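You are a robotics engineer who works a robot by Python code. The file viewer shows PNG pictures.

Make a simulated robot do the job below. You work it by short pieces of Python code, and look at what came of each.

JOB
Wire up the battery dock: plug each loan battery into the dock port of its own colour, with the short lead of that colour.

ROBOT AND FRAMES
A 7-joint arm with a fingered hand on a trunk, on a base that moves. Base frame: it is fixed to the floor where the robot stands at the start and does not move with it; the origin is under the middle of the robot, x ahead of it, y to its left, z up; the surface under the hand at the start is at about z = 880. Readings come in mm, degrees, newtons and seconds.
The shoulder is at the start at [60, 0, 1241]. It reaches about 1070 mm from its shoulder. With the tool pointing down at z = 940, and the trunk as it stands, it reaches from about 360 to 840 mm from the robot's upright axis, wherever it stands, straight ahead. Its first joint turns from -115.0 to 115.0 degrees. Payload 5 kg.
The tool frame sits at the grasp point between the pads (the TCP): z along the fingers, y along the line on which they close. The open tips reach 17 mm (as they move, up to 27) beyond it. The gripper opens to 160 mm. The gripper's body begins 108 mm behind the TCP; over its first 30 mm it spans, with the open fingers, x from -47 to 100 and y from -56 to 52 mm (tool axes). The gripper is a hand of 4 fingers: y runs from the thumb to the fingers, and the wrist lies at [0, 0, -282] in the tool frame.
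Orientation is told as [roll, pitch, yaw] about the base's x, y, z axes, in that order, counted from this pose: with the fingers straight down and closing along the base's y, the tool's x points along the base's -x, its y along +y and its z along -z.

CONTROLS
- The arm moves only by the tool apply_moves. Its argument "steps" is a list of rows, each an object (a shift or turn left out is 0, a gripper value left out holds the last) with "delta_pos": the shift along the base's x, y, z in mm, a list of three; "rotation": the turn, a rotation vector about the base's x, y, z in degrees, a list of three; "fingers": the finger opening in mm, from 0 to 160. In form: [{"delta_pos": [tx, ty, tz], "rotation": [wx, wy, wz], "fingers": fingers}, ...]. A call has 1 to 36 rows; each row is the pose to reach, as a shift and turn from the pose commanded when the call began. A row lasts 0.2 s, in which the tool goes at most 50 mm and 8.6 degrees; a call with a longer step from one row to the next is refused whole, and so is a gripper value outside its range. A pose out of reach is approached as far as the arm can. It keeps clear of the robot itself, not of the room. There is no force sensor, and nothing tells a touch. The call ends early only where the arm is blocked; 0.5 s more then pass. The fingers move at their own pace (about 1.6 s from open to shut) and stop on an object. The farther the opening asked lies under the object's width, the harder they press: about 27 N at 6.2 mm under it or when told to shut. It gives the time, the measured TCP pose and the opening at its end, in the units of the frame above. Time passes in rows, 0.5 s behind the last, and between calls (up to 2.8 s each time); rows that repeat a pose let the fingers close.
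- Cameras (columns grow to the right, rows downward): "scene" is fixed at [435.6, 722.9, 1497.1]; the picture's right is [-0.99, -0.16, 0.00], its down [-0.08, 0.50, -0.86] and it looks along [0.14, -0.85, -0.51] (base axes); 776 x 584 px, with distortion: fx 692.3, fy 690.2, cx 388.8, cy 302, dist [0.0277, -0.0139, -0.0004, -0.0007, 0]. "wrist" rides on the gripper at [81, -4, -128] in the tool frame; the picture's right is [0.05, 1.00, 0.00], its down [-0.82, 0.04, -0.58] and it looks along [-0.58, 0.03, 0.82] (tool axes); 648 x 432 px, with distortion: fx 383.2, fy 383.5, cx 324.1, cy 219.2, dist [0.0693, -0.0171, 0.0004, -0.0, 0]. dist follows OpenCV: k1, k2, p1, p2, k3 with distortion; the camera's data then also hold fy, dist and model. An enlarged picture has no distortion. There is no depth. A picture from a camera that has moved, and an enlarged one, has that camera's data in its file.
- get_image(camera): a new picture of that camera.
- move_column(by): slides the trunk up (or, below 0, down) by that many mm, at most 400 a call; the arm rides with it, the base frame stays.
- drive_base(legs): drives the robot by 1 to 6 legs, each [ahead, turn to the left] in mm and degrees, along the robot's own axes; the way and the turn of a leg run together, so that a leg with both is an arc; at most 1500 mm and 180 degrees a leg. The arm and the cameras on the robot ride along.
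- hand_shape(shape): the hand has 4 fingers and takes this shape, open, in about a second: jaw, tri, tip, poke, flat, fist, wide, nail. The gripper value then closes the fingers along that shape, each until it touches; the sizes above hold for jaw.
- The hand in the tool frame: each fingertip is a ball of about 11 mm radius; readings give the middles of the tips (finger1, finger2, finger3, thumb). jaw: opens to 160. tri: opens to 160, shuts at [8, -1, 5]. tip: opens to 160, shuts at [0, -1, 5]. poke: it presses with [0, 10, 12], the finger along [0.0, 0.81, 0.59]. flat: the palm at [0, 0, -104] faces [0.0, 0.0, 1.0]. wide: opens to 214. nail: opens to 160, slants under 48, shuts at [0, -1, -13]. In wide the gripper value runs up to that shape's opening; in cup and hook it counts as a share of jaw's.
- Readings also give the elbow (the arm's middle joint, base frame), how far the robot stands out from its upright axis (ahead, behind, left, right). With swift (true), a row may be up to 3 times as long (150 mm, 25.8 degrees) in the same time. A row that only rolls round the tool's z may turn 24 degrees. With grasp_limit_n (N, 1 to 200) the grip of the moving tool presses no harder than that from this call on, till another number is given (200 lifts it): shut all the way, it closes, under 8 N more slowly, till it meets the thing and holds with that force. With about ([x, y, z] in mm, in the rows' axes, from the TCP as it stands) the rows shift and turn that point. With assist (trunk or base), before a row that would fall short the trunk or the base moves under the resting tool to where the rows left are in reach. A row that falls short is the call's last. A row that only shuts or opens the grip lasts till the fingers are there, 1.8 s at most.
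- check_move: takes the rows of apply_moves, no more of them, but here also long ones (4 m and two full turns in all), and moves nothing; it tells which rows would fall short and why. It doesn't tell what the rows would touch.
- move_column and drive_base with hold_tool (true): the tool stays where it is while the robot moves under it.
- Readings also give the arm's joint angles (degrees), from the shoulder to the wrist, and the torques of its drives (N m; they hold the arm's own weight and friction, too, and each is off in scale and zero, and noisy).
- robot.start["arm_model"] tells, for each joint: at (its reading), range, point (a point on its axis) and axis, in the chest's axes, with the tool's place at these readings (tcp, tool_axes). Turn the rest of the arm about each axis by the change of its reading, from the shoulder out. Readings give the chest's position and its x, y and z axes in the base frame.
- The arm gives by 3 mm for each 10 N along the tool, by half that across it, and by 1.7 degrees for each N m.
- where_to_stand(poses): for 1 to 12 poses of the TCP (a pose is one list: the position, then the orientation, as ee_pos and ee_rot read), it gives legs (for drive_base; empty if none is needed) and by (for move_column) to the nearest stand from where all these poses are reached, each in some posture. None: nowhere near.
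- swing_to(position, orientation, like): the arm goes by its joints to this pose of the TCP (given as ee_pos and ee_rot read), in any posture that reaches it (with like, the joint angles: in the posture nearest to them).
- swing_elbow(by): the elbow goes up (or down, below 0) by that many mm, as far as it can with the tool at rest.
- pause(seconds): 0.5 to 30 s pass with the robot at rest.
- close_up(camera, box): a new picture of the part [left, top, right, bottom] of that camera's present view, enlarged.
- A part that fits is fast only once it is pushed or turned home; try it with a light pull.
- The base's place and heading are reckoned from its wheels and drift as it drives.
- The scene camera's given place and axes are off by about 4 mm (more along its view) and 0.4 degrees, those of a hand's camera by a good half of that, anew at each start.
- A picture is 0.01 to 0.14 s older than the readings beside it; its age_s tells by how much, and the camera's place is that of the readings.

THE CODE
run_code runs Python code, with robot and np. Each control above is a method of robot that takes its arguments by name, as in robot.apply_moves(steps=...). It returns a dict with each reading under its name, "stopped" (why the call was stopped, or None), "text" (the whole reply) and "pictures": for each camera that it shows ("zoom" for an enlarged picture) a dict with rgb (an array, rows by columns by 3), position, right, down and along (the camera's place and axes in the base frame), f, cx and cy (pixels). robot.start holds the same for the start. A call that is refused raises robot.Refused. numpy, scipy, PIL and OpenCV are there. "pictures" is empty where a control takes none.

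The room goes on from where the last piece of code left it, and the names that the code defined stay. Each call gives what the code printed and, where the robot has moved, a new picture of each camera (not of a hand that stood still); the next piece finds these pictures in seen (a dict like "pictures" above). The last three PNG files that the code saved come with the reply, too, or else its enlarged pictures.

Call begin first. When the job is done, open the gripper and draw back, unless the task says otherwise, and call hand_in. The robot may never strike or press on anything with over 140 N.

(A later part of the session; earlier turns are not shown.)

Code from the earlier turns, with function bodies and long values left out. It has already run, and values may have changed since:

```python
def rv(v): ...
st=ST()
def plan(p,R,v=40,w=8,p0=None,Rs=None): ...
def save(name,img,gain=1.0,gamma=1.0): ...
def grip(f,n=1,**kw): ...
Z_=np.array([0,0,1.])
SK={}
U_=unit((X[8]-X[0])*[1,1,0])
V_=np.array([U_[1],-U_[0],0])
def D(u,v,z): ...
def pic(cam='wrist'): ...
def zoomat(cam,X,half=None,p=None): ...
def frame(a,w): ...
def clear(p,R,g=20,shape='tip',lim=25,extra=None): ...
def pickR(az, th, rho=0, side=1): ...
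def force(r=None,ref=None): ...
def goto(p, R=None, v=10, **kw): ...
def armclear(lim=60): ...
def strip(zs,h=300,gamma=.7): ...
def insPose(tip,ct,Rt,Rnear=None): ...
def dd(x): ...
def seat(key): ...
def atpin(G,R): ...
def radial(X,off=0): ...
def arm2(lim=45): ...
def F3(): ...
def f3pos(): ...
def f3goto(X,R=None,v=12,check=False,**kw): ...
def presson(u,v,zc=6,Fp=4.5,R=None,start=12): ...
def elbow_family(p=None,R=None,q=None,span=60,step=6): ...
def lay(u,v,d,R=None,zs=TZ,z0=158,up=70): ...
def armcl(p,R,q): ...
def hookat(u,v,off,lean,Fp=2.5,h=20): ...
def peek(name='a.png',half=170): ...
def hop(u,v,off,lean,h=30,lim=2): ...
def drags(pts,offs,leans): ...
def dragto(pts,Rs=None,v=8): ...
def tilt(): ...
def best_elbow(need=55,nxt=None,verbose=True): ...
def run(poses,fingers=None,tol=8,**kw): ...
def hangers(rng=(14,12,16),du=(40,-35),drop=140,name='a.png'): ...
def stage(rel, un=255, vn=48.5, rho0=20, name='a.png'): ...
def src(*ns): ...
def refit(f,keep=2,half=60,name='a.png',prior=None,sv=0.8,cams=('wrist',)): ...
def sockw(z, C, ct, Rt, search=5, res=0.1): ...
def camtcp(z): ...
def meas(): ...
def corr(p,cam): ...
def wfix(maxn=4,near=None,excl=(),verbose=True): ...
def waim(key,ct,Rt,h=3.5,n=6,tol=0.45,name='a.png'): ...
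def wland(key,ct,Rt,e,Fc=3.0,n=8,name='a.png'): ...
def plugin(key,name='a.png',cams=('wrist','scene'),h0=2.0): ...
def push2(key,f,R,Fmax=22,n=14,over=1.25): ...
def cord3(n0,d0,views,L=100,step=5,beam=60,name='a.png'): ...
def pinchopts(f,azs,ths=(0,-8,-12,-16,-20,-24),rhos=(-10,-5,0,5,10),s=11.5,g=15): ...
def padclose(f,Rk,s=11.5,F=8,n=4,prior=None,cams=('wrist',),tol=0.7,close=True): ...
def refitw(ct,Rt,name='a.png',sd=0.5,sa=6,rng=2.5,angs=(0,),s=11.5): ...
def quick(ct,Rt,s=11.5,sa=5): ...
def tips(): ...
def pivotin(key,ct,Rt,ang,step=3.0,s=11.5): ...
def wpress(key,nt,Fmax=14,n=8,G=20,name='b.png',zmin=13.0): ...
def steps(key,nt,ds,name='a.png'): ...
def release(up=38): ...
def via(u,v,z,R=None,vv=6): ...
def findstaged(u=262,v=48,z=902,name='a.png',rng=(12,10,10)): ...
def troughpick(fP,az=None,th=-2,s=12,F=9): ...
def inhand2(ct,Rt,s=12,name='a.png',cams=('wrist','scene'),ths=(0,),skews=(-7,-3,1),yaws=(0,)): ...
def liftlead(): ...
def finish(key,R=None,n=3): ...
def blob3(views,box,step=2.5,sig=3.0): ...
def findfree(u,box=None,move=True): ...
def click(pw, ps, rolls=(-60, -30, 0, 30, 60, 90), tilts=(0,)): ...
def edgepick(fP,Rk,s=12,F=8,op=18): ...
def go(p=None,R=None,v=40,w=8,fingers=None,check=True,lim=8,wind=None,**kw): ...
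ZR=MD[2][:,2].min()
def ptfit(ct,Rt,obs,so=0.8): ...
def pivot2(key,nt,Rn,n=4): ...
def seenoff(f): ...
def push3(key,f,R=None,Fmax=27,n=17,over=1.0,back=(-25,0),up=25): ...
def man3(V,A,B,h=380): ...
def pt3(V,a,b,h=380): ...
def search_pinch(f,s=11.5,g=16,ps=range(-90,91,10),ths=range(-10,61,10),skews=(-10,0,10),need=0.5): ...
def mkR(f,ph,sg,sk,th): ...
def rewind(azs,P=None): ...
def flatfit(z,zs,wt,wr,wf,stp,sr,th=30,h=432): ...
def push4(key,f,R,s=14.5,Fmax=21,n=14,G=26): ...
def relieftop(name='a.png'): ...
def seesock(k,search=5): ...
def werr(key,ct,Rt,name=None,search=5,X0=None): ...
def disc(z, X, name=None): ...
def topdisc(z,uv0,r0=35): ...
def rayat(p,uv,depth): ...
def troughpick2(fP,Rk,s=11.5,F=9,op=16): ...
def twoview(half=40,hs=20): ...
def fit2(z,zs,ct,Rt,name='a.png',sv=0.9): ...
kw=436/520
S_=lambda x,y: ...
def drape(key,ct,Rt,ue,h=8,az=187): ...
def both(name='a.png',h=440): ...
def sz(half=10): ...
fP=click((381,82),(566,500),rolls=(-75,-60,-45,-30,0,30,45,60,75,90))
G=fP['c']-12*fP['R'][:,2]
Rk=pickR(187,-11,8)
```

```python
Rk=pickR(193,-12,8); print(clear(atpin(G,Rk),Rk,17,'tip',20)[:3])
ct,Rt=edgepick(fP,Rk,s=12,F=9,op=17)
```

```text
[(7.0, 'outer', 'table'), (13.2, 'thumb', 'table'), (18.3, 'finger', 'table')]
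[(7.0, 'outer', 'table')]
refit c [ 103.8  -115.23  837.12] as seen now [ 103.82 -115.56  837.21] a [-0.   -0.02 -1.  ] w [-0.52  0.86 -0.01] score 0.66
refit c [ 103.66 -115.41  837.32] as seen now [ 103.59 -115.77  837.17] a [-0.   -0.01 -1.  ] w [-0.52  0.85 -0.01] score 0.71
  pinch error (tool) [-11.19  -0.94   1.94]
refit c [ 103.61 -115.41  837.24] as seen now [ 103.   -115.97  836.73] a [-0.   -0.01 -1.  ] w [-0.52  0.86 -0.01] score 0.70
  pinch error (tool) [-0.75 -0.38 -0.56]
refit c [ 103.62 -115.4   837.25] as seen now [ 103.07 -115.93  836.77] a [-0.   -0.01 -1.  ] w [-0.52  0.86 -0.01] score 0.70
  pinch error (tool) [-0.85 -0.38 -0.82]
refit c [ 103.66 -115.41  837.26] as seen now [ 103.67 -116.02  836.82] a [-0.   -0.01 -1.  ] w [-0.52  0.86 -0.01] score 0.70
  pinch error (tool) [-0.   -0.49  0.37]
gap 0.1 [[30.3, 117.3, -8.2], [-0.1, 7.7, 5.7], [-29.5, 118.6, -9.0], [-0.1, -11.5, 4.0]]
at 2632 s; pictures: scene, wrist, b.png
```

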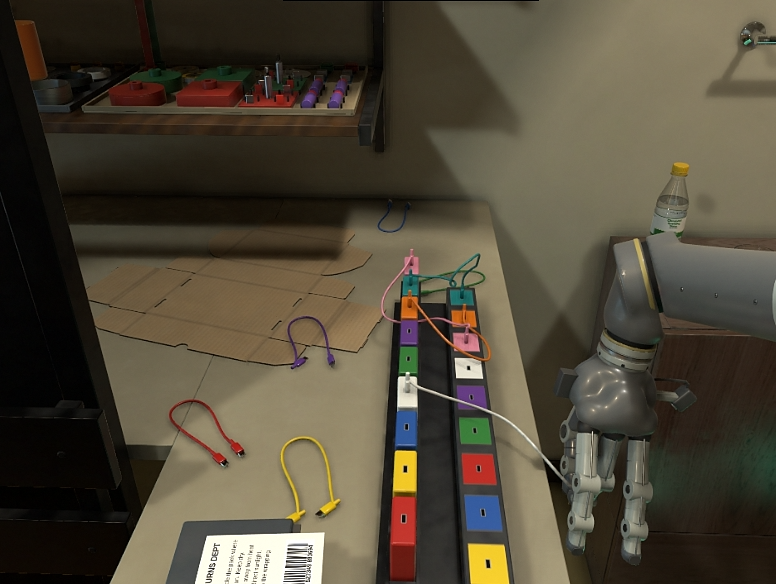

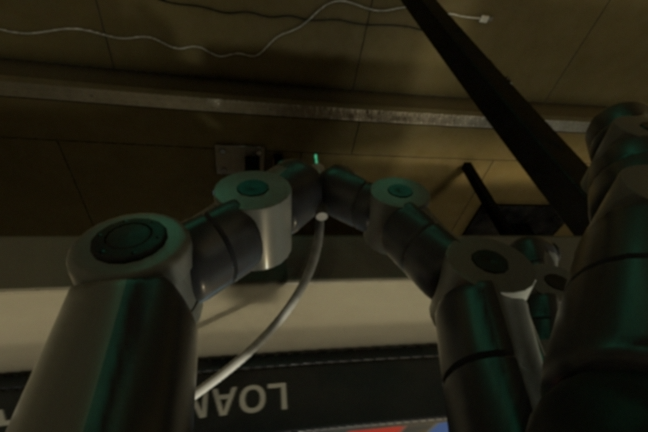

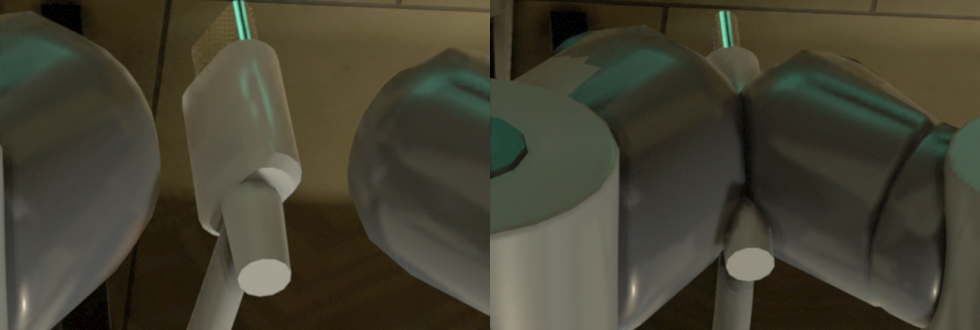

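```python
go(D(100,-125,890),v=8,check=False); print(st.last['finger_gap'],st.last['fingertips'])
go(D(85,-110,960),pickR(205,-8,4),v=10,w=4); go(D(50,-95,1000),pickR(235,-6,2),v=10,w=4); print(st.last['finger_gap'],st.last['fingertips'],st.last['joint angles'])
pm,Rm=meas(); z=zoomat('wrist',pm+Rm@np.array([1,-1,6]),46); zs=zoomat('scene',pm+Rm@np.array([1,-1,7]),22); save('a.png',strip([z,zs],520),gamma=.6)
```

```text
0.1 [[29.9, 99.1, 2.6], [-0.2, 6.6, 5.8], [-30.2, 93.5, 4.2], [-0.1, -11.5, 4.0]]
0.1 [[29.9, 99.1, 2.6], [-0.9, 8.3, 5.6], [-30.2, 93.5, 4.2], [-0.1, -11.5, 4.0]] [-53.7, 71.7, -75.0, 120.0, 60.5, 86.3, 129.0]
at 2639 s; pictures: scene, wrist, a.png
```

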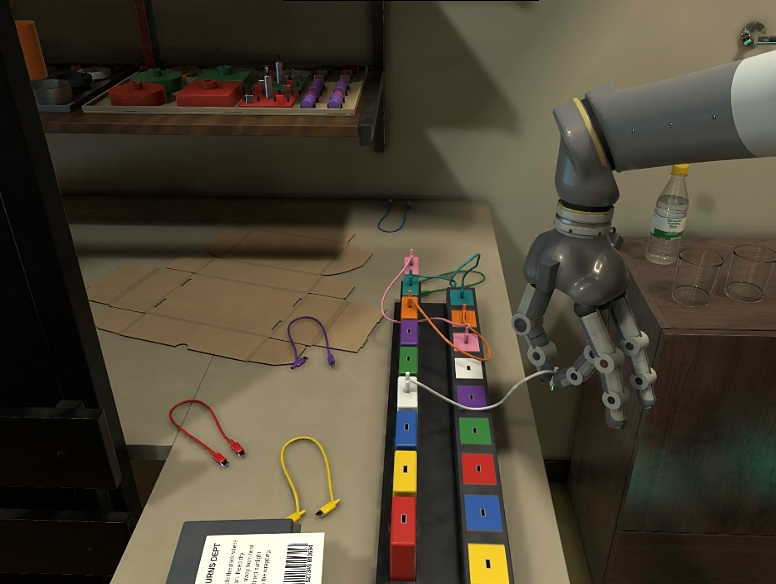

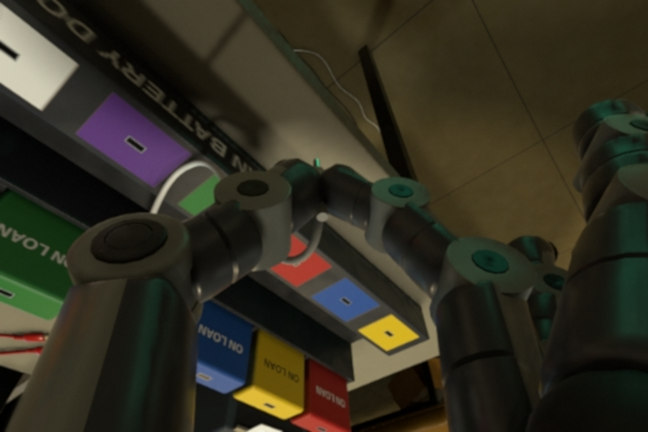

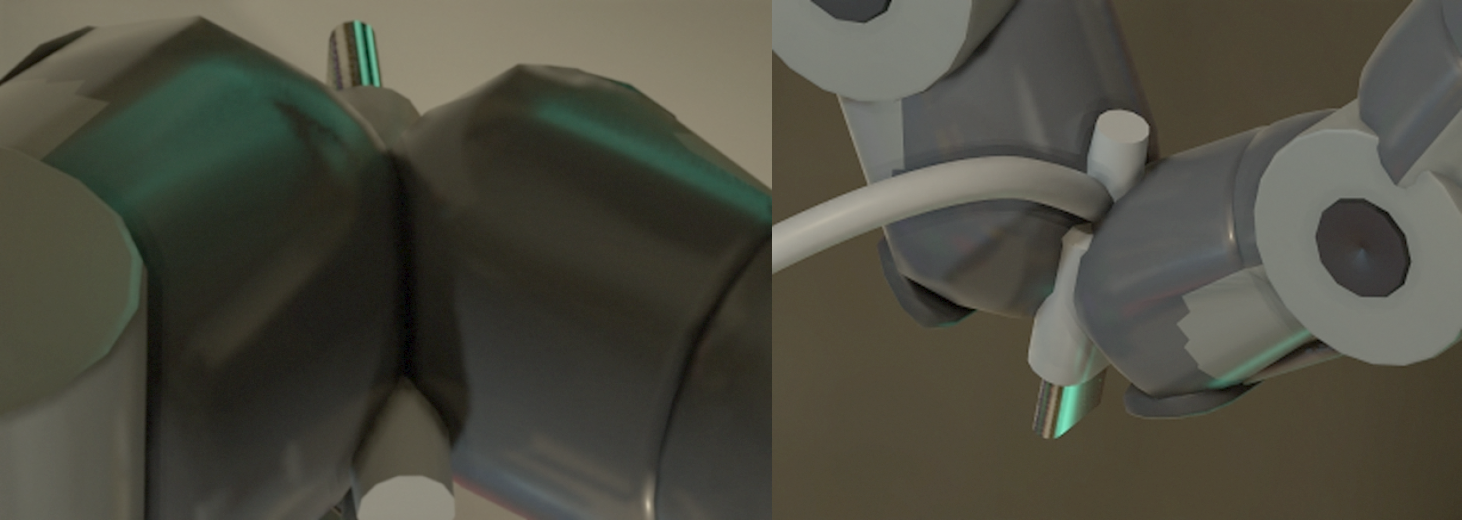

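```python
obs=[(z,[0,0,ZR],np.array([407,507])*kw),(z,[3.9,0,7.1],np.array([355,23])*kw),(zs,[0,0,ZR],S_(1122,127)),(zs,[-3.2,0,7.2],S_(1044,434)),(zs,[3.6,0,7.2],S_(1093,405))]
ct,Rt=ptfit(np.array([1,-2,17.]),frame(np.array([0.2,-0.05,1.]),[1.,0,0]),obs,so=0.7)
c2,R2=fit2(z,zs,ct,Rt,sv=0.6)
```

```text
in hand [ 0.24 -2.3  16.67] theta 7.6 skew -5.1 w [ 0.99  0.04 -0.13] res [-0.17 -0.05  0.2   0.05  0.14  0.15  0.06  0.14 -0.2  -0.31] [ 0.02  0.22 -0.16]
in hand [ 0.19 -2.51 16.79] theta 8.0 skew -5.7 w [ 0.99  0.04 -0.14] score 0.60 [-0.22 -0.02  0.06] pads [  1.45  -0.21 -11.74]
at 2639 s; pictures: a.png
```

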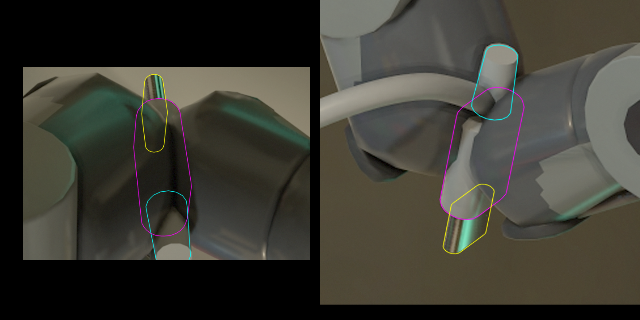

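```python
ct=c2; Rt=frame(R2[:,2],[1.,0.0,-0.14]); key='Pwhite'
pI,RI=insPose(SK[key]+Z_*10,ct,Rt,pickR(277,0,0)); print(dd(RI[:,0]),dd(RI[:,1]),dd(RI[:,2]),clear(pI-Z_*13,RI,3,'tip',12))
go(D(0,-50,1000),pickR(262,-8,4),v=10,w=4); go(D(-40,-15,985),RI,v=10,w=4); goto(pI+Z_*12+U_*10,RI,v=8,check=False); goto(pI,RI,v=5,check=False)
e,s,X=werr(key,ct,Rt); print(dd(e),s); zs=both()
```

```text
[-0.99 -0.01 -0.14] [-0.  -1.   0.1] [ 0.14 -0.1  -0.99] [(1.1, 'thumb', 'bats'), (3.7, 'thumb', 'dock'), (5.9, 'finger', 'dock')]
[ 0.41 -0.72  8.01] 1.1858001947402954
at 2645 s; pictures: scene, wrist, a.png
```

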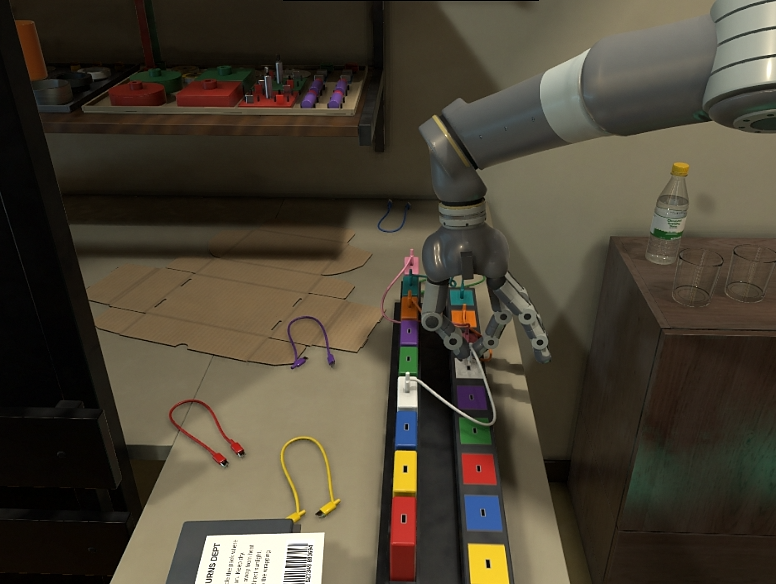

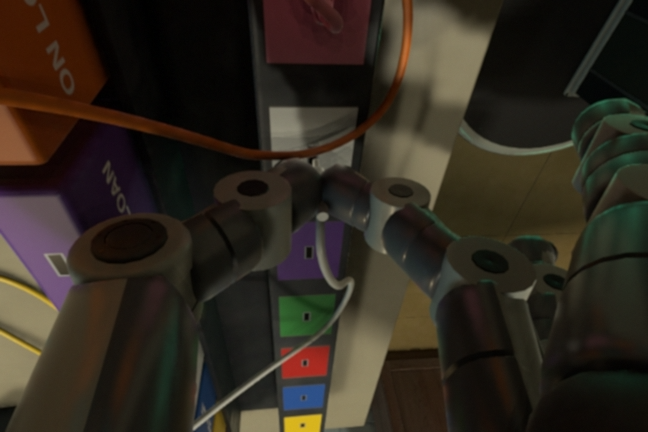

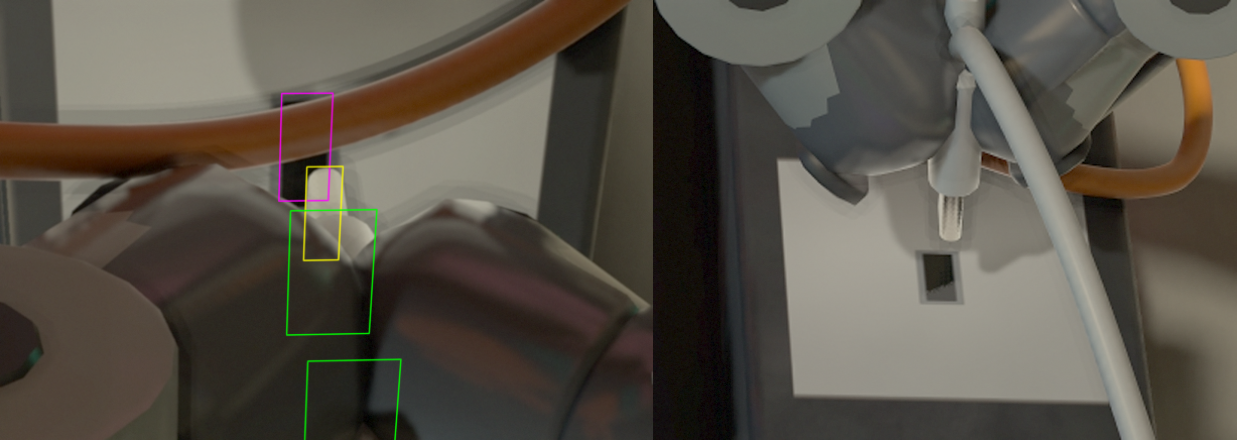

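```python
def sz(half=10,dz=4):
    zs=zoomat('scene',SK[key]+Z_*dz,half); return (255*(zs['rgb'][:,220:556]/255.)**.6)
def step(du=0,dv=0,dz=0,yaw=0,n=1):
    Q=rv(Z_*yaw); piv=st.p+st.R@(ct+7.2*Rt[:,2]); run([(piv+Q@(st.p-piv)+du*U_+dv*V_+dz*Z_,Q@st.R)]*n,tol=16)
    F=force(ref=st.ref); pm,Rm=meas(); tip=pm+Rm@(ct+7.2*Rt[:,2]); print('  tip-S',dd(tip-SK[key]).round(1),'F',dd(F).round(1),st.last['finger_gap']); return dd(tip-SK[key]),dd(F)
st.ref=st.last; step(0,0.4,-3); step(0,0,-2); e,s,X=werr(key,ct,Rt); print(dd(e),dd(X-SK[key]),s); zs=both()
```

```text
tip-S [-0.4  1.3  5.3] F [ 0.7 -0.8  1.4] 0.1
  tip-S [-1.6  1.4  4.6] F [ 0.4 -0.8  1.4] 0.1
[1.11 0.53 4.6 ] [-2.7  0.9  0. ] 1.4121489524841309
at 2646 s; pictures: scene, wrist, a.png
```

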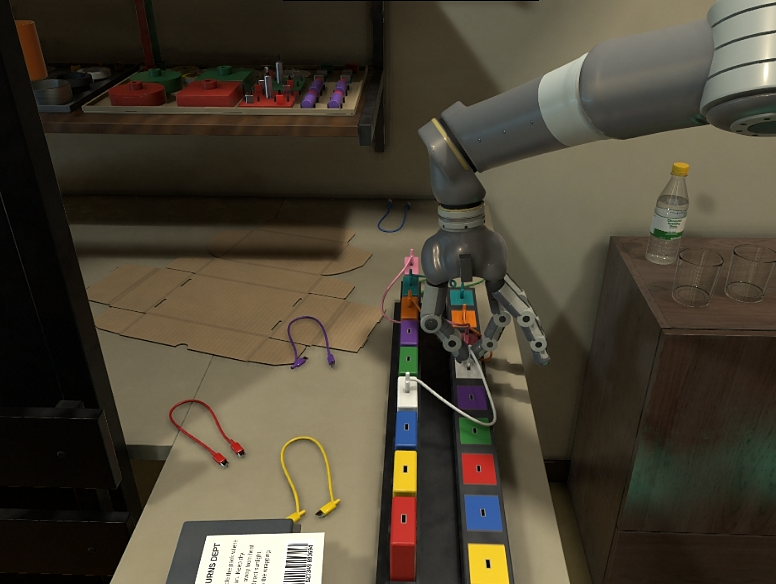

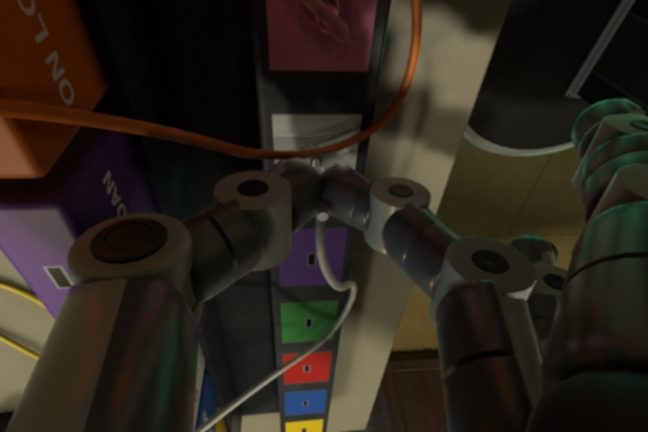

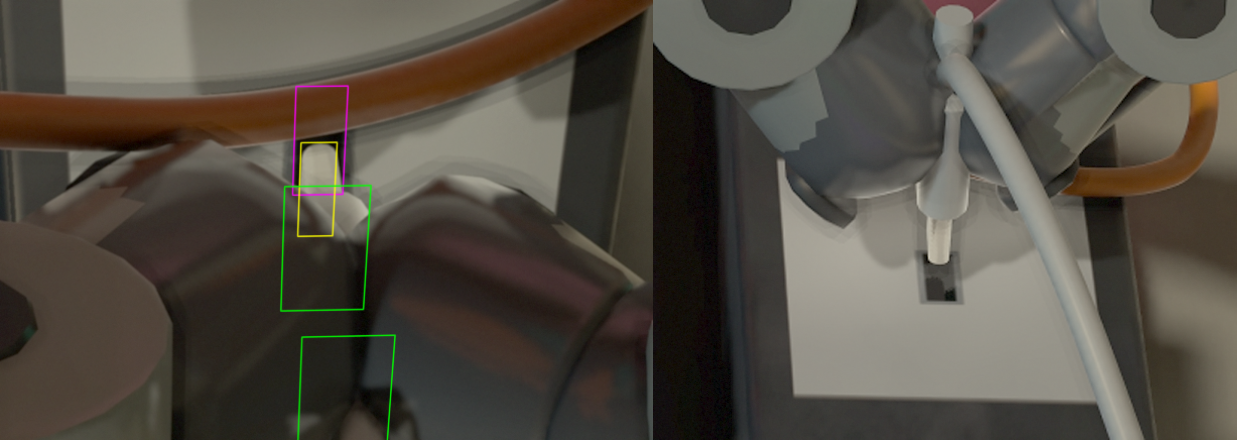

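```python
ims=[]
for d in ((0.3,-0.8,-1.5),(0,0,-1.3),(0,0,-1.2)):
    e,F=step(*d); ims.append(sz())
save('a.png',np.hstack(ims))
```

```text
tip-S [0.3 0.5 2.7] F [ 0.4 -0.2  1.5] 0.1
  tip-S [0.1 0.2 0.6] F [-0.2  1.2  0.6] 0.1
  tip-S [ 0.3 -1.1 -0.8] F [-0.7  1.7  1.6] 0.1
at 2649 s; pictures: scene, wrist, a.png
```

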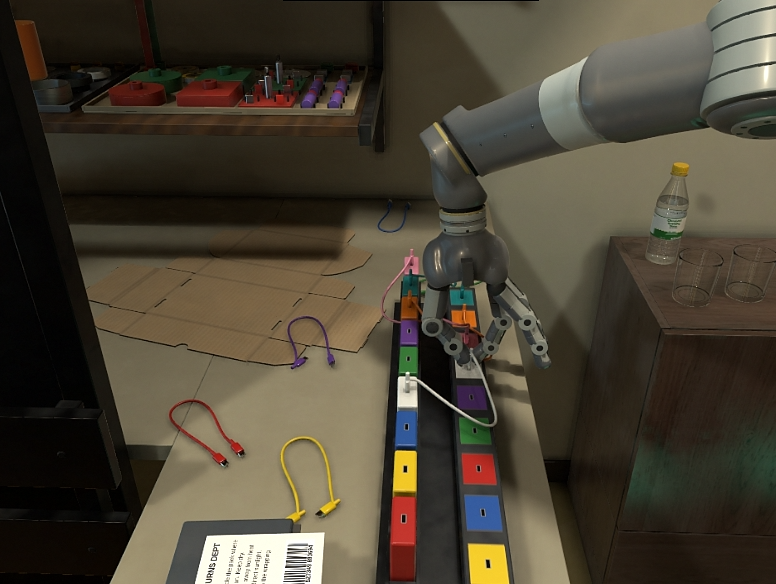

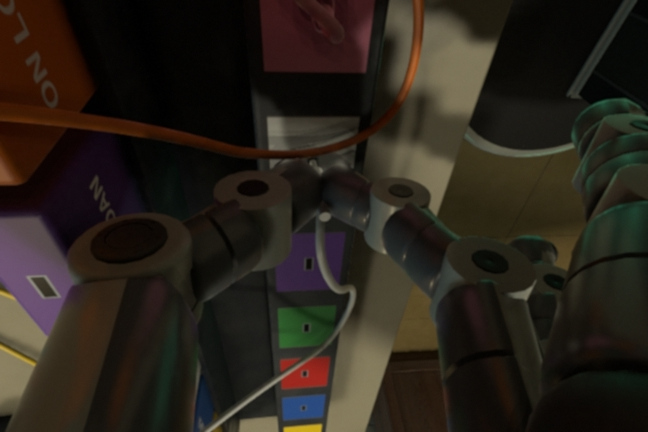

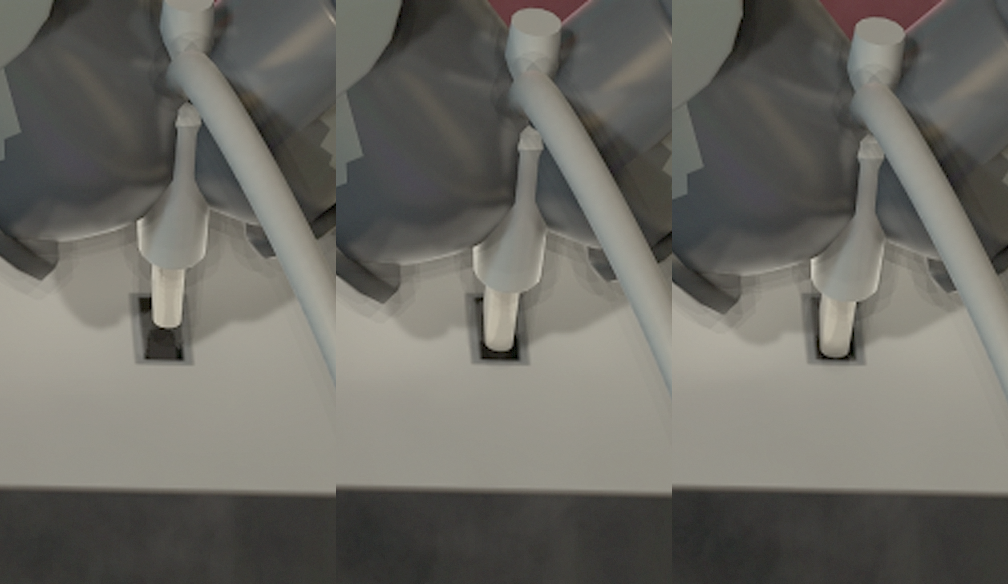

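```python
grip(0,1,grasp_limit_n=20); ims=[]
for i in range(9):
    e,F=step(0,0,-1.3); ims.append(sz()[:,60:280])
    if F[2]>15 or e[2]<-7: break
save('a.png',np.hstack(ims[-6:]))
```

```text
tip-S [ 0.1 -0.9 -1.3] F [0.2 0.  3.5] 0.1
  tip-S [ 0.2 -0.  -1.9] F [-0.1 -0.   4.9] 0.1
  tip-S [-0.   0.1 -2.1] F [ 0.  -0.5  6.9] 0.1
  tip-S [-1.2 -0.3 -3.7] F [ 0.4 -1.1  8.9] 0.1
  tip-S [-0.9  0.2 -4.1] F [-0.1 -0.1  8.4] 0.1
  tip-S [-0.6  0.2 -4.4] F [-1.   0.7  9. ] 0.1
  tip-S [-1.4  0.9 -5. ] F [-1.5 -0.  11.1] 0.1
  tip-S [-1.3  1.  -5.2] F [-0.4 -1.  15.4] 0.1
at 2652 s; pictures: scene, wrist, a.png
```

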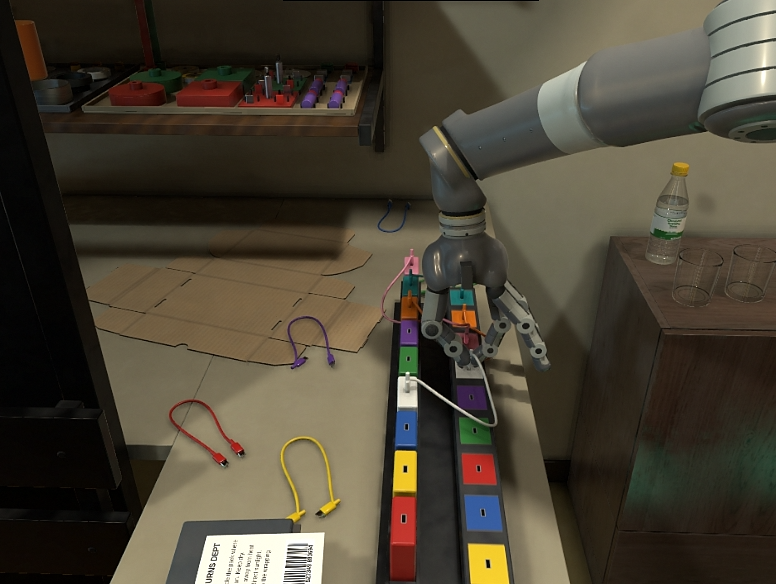

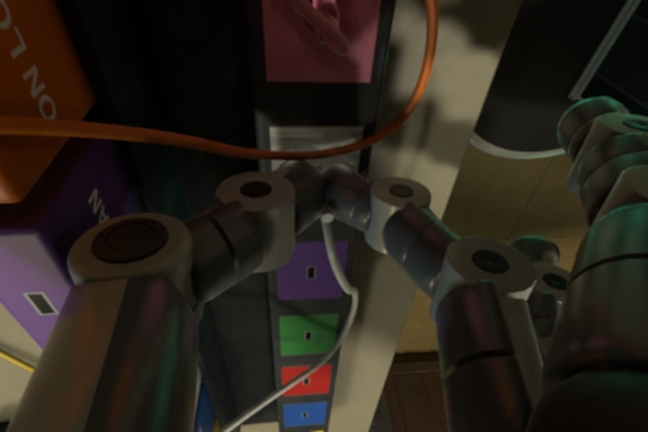

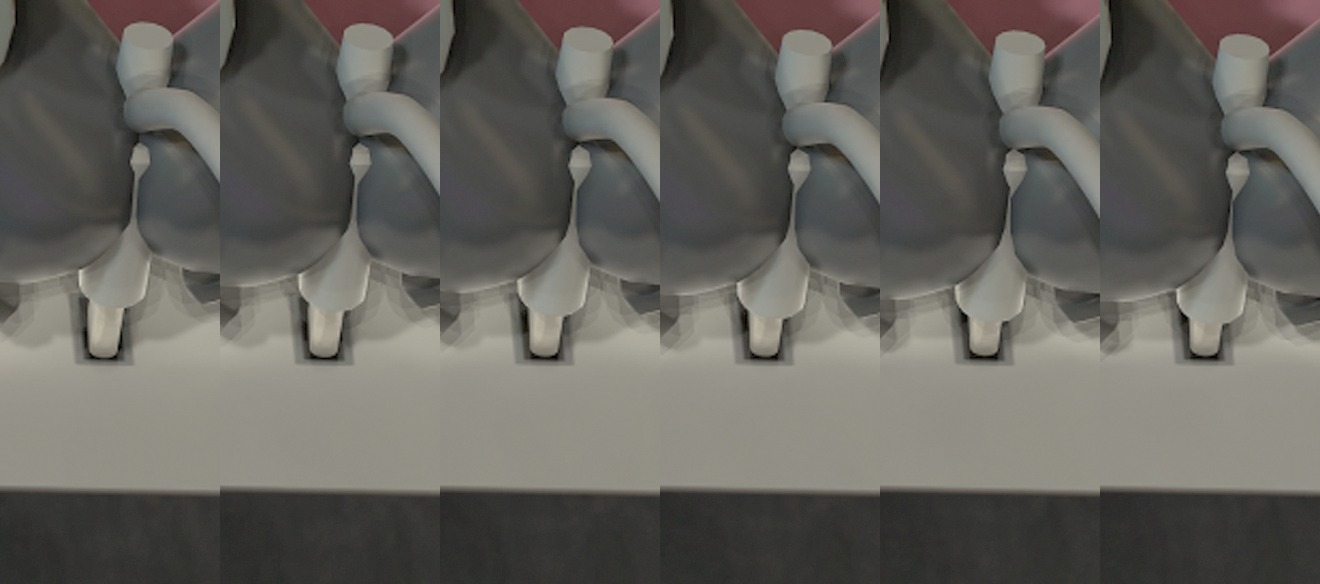

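```python
def pinS(): pm,Rm=meas(); return dd(pm+Rm@np.array([0,-1.5,5.])-SK[key])
def regrip(hz,G=24,gap=9):
    e=meas()[0]-st.p; run([(st.p+Z_*min(max(e[2]+0.8,0),5),st.R)],tol=20); grip(gap,1)
    for i in range(2):
        d=hz-pinS()[2]
        if abs(d)>0.7: run([(st.p+Z_*d,st.R)],tol=20)
    im=sz()[:,60:280]; print('regrip at',pinS().round(1)); grip(0,2,grasp_limit_n=G); st.ref=st.last; return im
def press(n=9,Fmax=20,zmin=12.5):
    ims=[]
    for i in range(n):
        run([(st.p-1.3*Z_,st.R)],tol=16); F=dd(force(ref=st.ref)); e=pinS(); print('  pinch-S',e.round(1),'F',F.round(1),st.last['finger_gap']); ims.append(sz()[:,60:280])
        if F[2]>Fmax or e[2]<zmin: break
    return ims
print(pinS()); im=regrip(18.5); ims=press(Fmax=18); save('a.png',np.hstack([im]+ims[-5:]))
```

```text
[-2.69  1.04 13.78]
regrip at [-0.8 -1.1 18.7]
  pinch-S [-2.1 -0.1 17.6] F [ 0.2 -1.7  5. ] 1.8
  pinch-S [-2.3 -0.4 17.3] F [-1.4  0.8  5.5] 1.8
  pinch-S [-2.  -0.  17.1] F [-1.9 -0.6  8.5] 1.9
  pinch-S [-3.1  0.4 16.1] F [-1.1 -1.8 11.3] 1.9
  pinch-S [-2.9  0.  15.9] F [-1.4 -1.1 14.7] 1.9
  pinch-S [-3.   0.2 15.6] F [-1.6 -2.1 16.8] 2.1
  pinch-S [-2.9 -0.1 14.8] F [-2.  -1.9 16.7] 2.2
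  pinch-S [-2.5  0.8 13.9] F [-2.2  0.5 15.4] 2.3
  pinch-S [-2.5  1.  13.7] F [-2.2  0.9 18.8] 2.7
at 2662 s; pictures: scene, wrist, a.png
```

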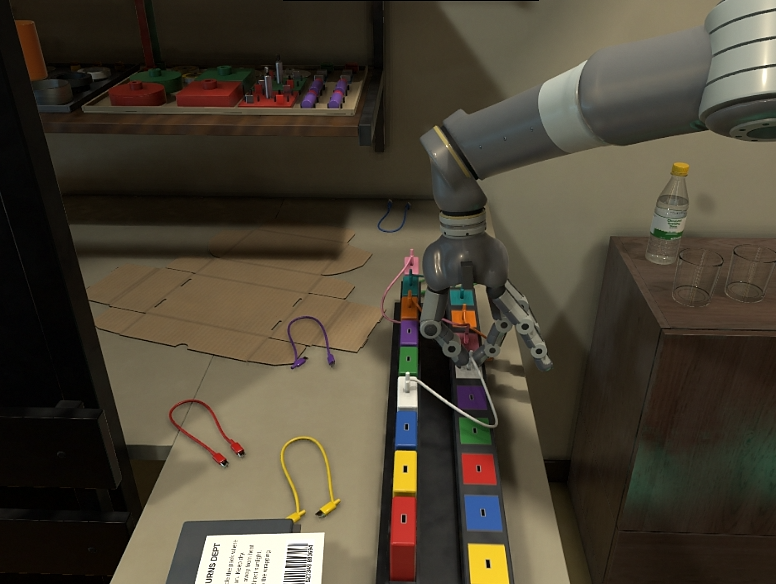

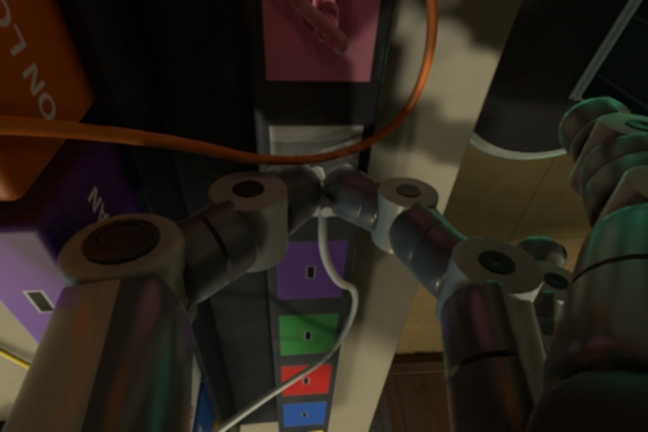

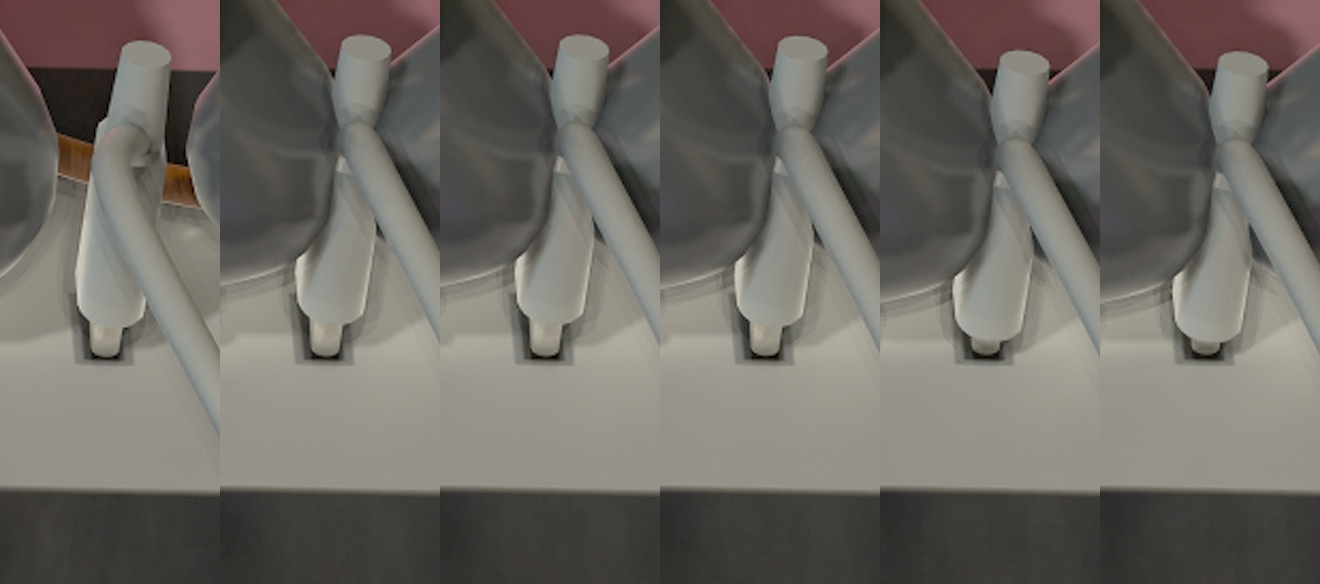

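```python
def regrip(hz,G=26,gap=9,uv=(0,0)):
    e=meas()[0]-st.p; run([(st.p+Z_*min(max(e[2]+0.8,0),5),st.R)],tol=20); grip(gap,1)
    for i in range(4):
        d=np.array([uv[0],uv[1],hz])-pinS()
        if np.linalg.norm(d*[1,0.6,1])<0.8: break
        run([(st.p+0.8*(U_*d[0]+V_*d[1]+Z_*d[2]),st.R)],tol=20)
    im=sz()[:,60:280]; print('regrip at',pinS().round(1)); grip(0,2,grasp_limit_n=G); st.ref=st.last; return im
im=regrip(18.0,uv=(0.8,0)); ims=press(n=11,Fmax=22); save('a.png',np.hstack([im]+ims[-5:]))
```

```text
regrip at [ 1.2  1.1 18.6]
  pinch-S [ 1.5  0.8 18.3] F [-1.  2.  1.] 0.5
  pinch-S [ 0.7  0.6 17.3] F [ 0.  -0.2  7.6] 0.6
  pinch-S [ 1.5  0.2 16.4] F [ 0.5 -0.5  9.4] 0.9
  pinch-S [ 1.5 -0.1 16.2] F [-0.7  1.6 10.3] 1.0
  pinch-S [ 1.2  0.9 15.9] F [ 0.6 -0.2 13.2] 1.1
  pinch-S [ 0.   1.1 15.9] F [ 0.5 -0.5 14.1] 1.0
  pinch-S [ 0.3  1.2 15.6] F [ 0.6 -1.1 16. ] 1.1
  pinch-S [ 0.5  0.5 14.4] F [ 0.2  1.3 16.3] 1.3
  pinch-S [ 0.4  0.6 14.1] F [ 2.  -0.1 21.1] 1.4
  pinch-S [ 0.4  0.7 13.8] F [ 2.5 -0.  23.9] 1.6
at 2672 s; pictures: scene, wrist, a.png
```

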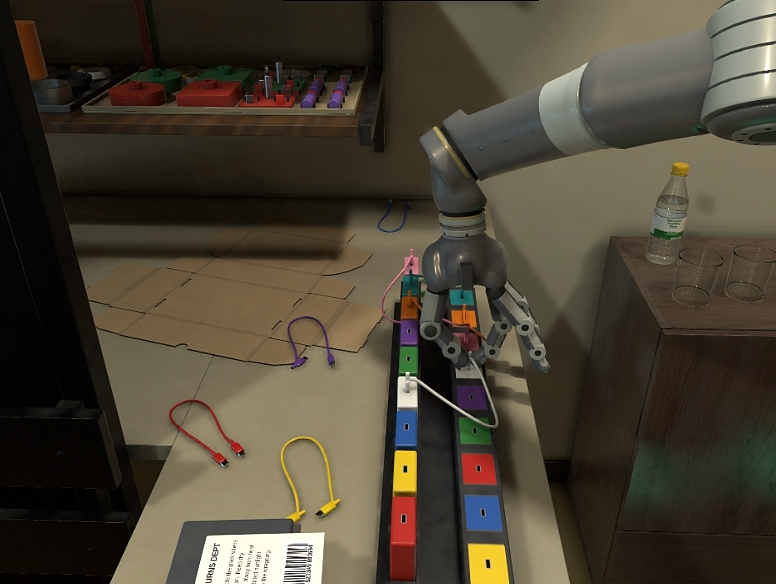

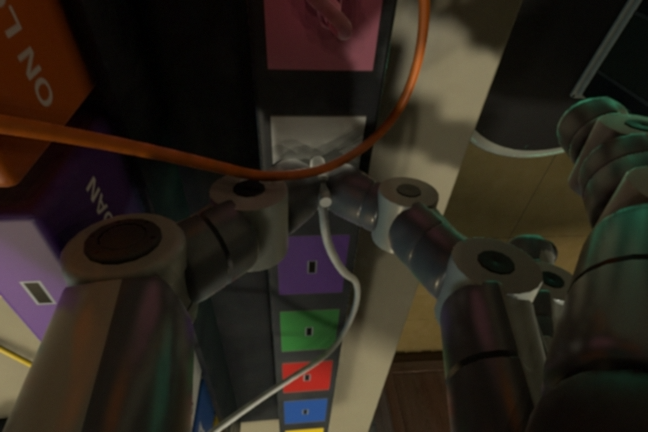

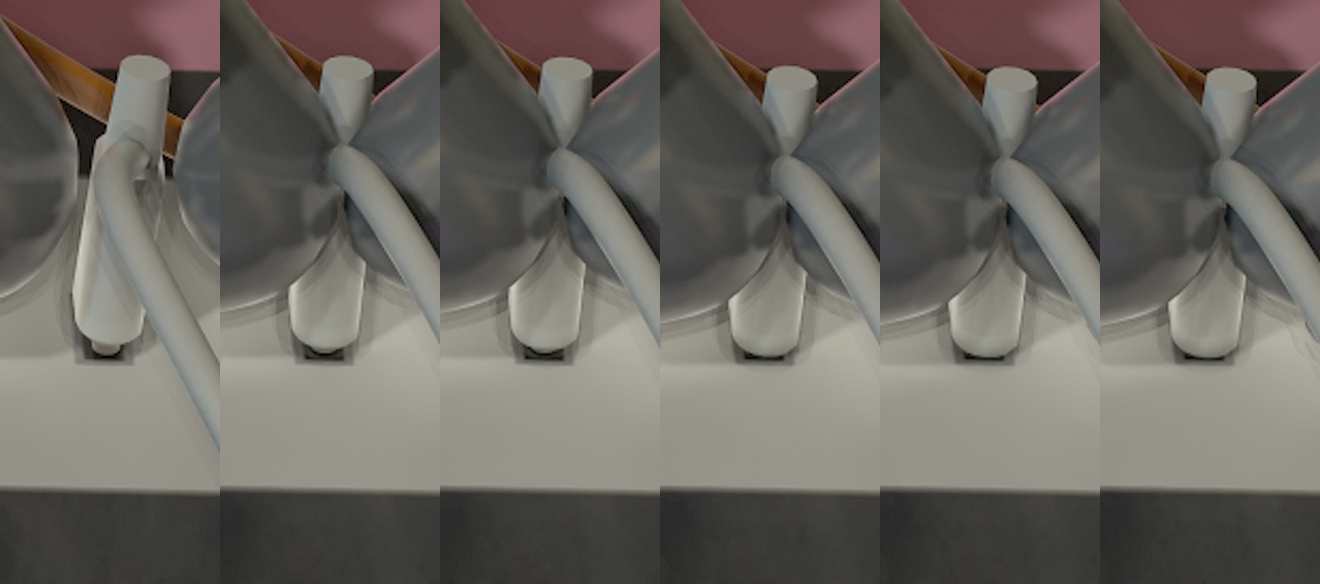

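```python
im=regrip(21.0,uv=(0.3,0.3),G=27); ims=press(n=14,Fmax=24,zmin=14); save('a.png',np.hstack([im]+ims[-5:]))
```

```text
regrip at [ 0.7  0.2 21.1]
  pinch-S [ 0.7  0.7 20.9] F [-0.2  0.3  2.9] 0.0
  pinch-S [ 0.7  0.2 20.7] F [-0.4  0.7  3.8] 0.0
  pinch-S [ 0.2  0.  20.8] F [-0.4  1.3  5.5] 0.0
  pinch-S [ 0.7  0.4 19.8] F [-0.8  0.9  8.2] 0.0
  pinch-S [ 0.7  0.9 20. ] F [ 0.4 -0.8 11. ] 0.1
  pinch-S [ 0.4  0.6 19.5] F [-0.2  0.5 11.4] 0.2
  pinch-S [-1.  -0.1 19. ] F [ 1.   0.1 13.9] 1.2
  pinch-S [-1.  -0.1 19. ] F [ 1.3 -0.2 14.4] 1.2
  pinch-S [-0.9 -0.1 18.6] F [ 0.6  0.3 17.1] 1.7
  pinch-S [-0.8  0.6 17.6] F [ 2.  -0.7 19.4] 1.4
  pinch-S [-0.2  1.  16.8] F [ 1.4 -0.9 21.3] 2.5
  pinch-S [-0.1  1.  17.3] F [ 2.5 -2.4 23.6] 2.6
  pinch-S [-0.   0.9 17.1] F [ 1.4 -1.3 26.6] 2.1
at 2686 s; pictures: scene, wrist, a.png
```

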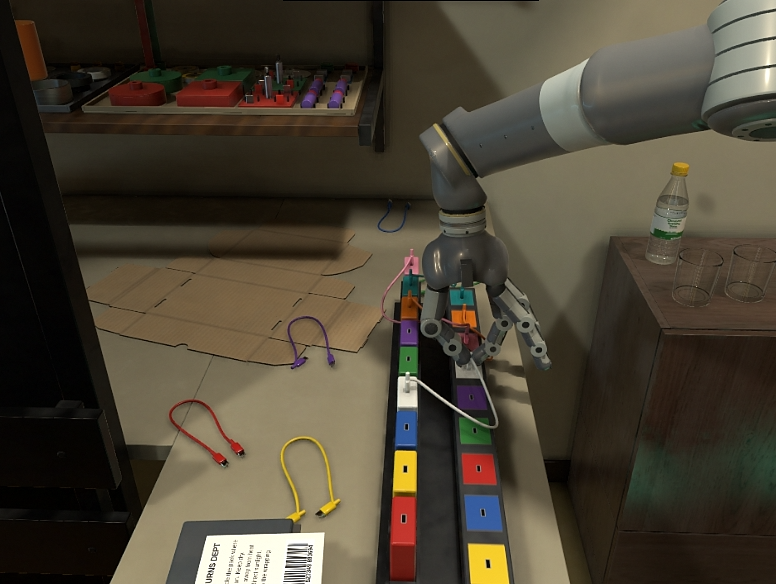

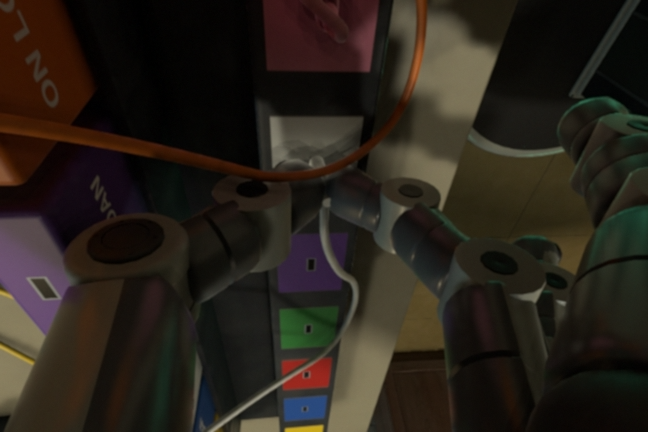

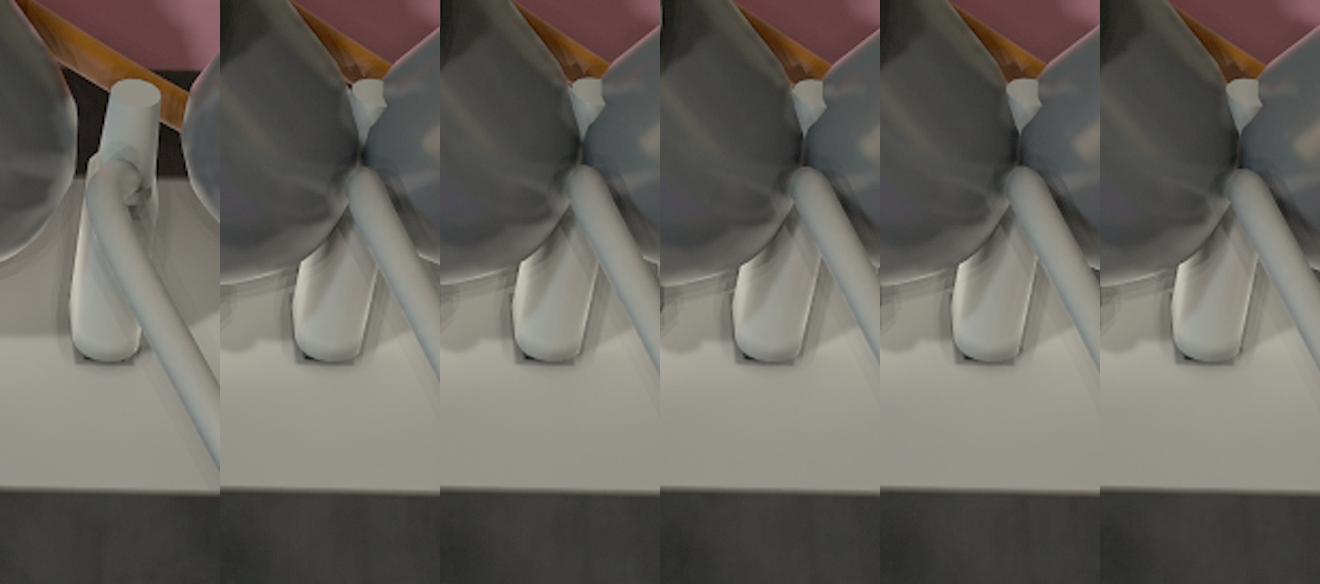

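```python
e=meas()[0]-st.p; run([(st.p+Z_*min(max(e[2],0),10),st.R)],tol=20); grip(13,1)
run(plan(st.p+U_*14+Z_*4,st.R,v=4),tol=20); run(plan(st.p+U_*14+Z_*22,st.R,v=6),tol=20); z1=pic('wrist'); run(plan(st.p+Z_*30,st.R,v=8),tol=20)
f=plugin(key); save('b.png',z1['rgb'],gamma=.6)
```

```text
Pwhite showing -0.2 lean u,v [-0.2 -0.3] rear [-0.26 -0.12 16.27] score 0.49
at 2691 s; pictures: scene, wrist, a.png, b.png
```

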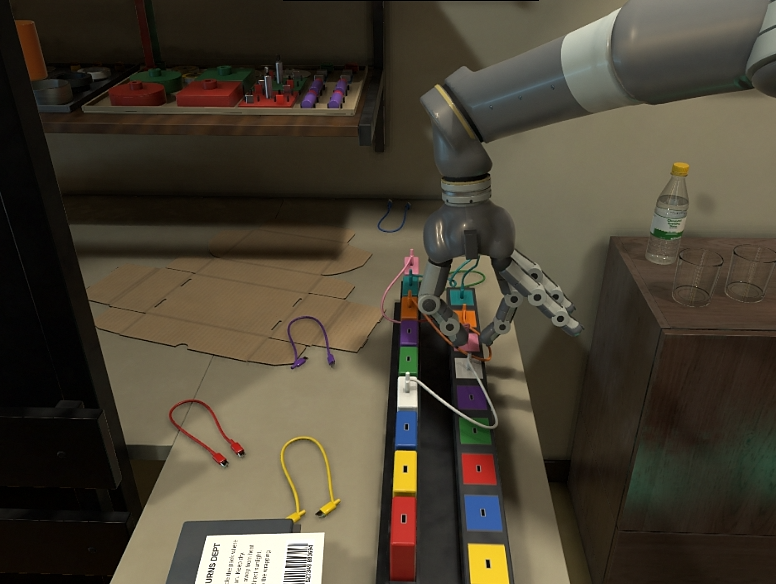

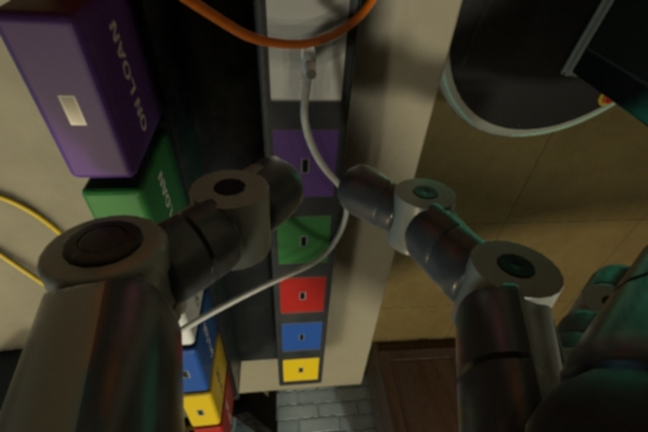

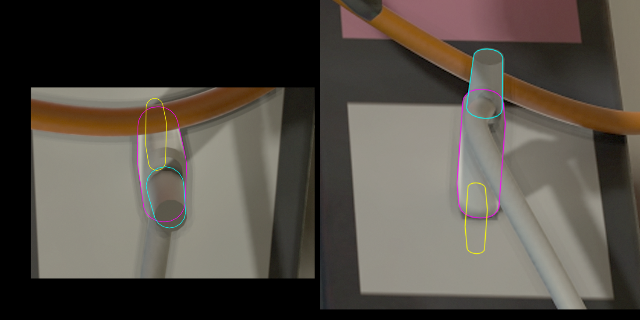

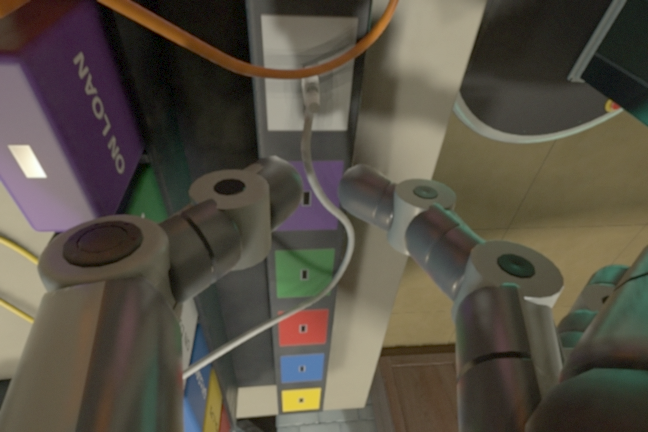

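```python
seat(key); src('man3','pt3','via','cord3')
go(D(0,-10,1040),v=15); go(D(10,-30,1060),pickR(200,0,0),v=15,w=6)
pw=pic('wrist'); zs=zoomat('scene',D(10,20,940),75); save('a.png',pw['rgb'],gamma=.6); save('b.png',zs['rgb'],gamma=.6)
```

```text
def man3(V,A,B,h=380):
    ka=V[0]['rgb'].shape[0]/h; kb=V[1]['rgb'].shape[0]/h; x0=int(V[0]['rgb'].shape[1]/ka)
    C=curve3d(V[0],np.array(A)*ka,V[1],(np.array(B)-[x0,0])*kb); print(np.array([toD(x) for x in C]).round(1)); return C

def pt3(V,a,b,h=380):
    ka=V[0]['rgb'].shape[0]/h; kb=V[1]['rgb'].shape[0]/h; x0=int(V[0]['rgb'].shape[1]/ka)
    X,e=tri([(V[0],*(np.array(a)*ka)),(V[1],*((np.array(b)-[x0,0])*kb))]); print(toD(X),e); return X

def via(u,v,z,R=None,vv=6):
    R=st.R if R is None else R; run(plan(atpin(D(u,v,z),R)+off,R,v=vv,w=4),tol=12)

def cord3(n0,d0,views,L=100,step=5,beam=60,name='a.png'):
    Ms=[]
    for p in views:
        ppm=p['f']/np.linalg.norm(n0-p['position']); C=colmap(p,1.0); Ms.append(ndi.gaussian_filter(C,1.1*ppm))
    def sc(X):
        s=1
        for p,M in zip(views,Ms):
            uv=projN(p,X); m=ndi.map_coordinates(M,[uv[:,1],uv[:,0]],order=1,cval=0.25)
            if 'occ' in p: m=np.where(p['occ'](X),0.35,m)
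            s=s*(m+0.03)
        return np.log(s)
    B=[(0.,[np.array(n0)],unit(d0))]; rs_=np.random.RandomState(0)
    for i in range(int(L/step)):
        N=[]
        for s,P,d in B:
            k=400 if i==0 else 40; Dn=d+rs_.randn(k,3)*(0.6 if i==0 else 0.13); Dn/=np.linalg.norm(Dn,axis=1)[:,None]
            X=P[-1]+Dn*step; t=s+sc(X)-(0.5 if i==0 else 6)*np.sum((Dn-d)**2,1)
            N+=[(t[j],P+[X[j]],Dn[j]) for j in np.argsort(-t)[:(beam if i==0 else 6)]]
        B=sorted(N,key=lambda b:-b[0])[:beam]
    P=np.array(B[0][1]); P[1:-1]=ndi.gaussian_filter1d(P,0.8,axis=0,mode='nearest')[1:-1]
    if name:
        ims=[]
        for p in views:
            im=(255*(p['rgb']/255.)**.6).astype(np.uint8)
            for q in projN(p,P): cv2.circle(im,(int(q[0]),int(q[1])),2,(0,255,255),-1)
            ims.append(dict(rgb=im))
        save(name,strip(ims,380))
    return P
at 2696 s; pictures: scene, wrist, a.png, b.png
```

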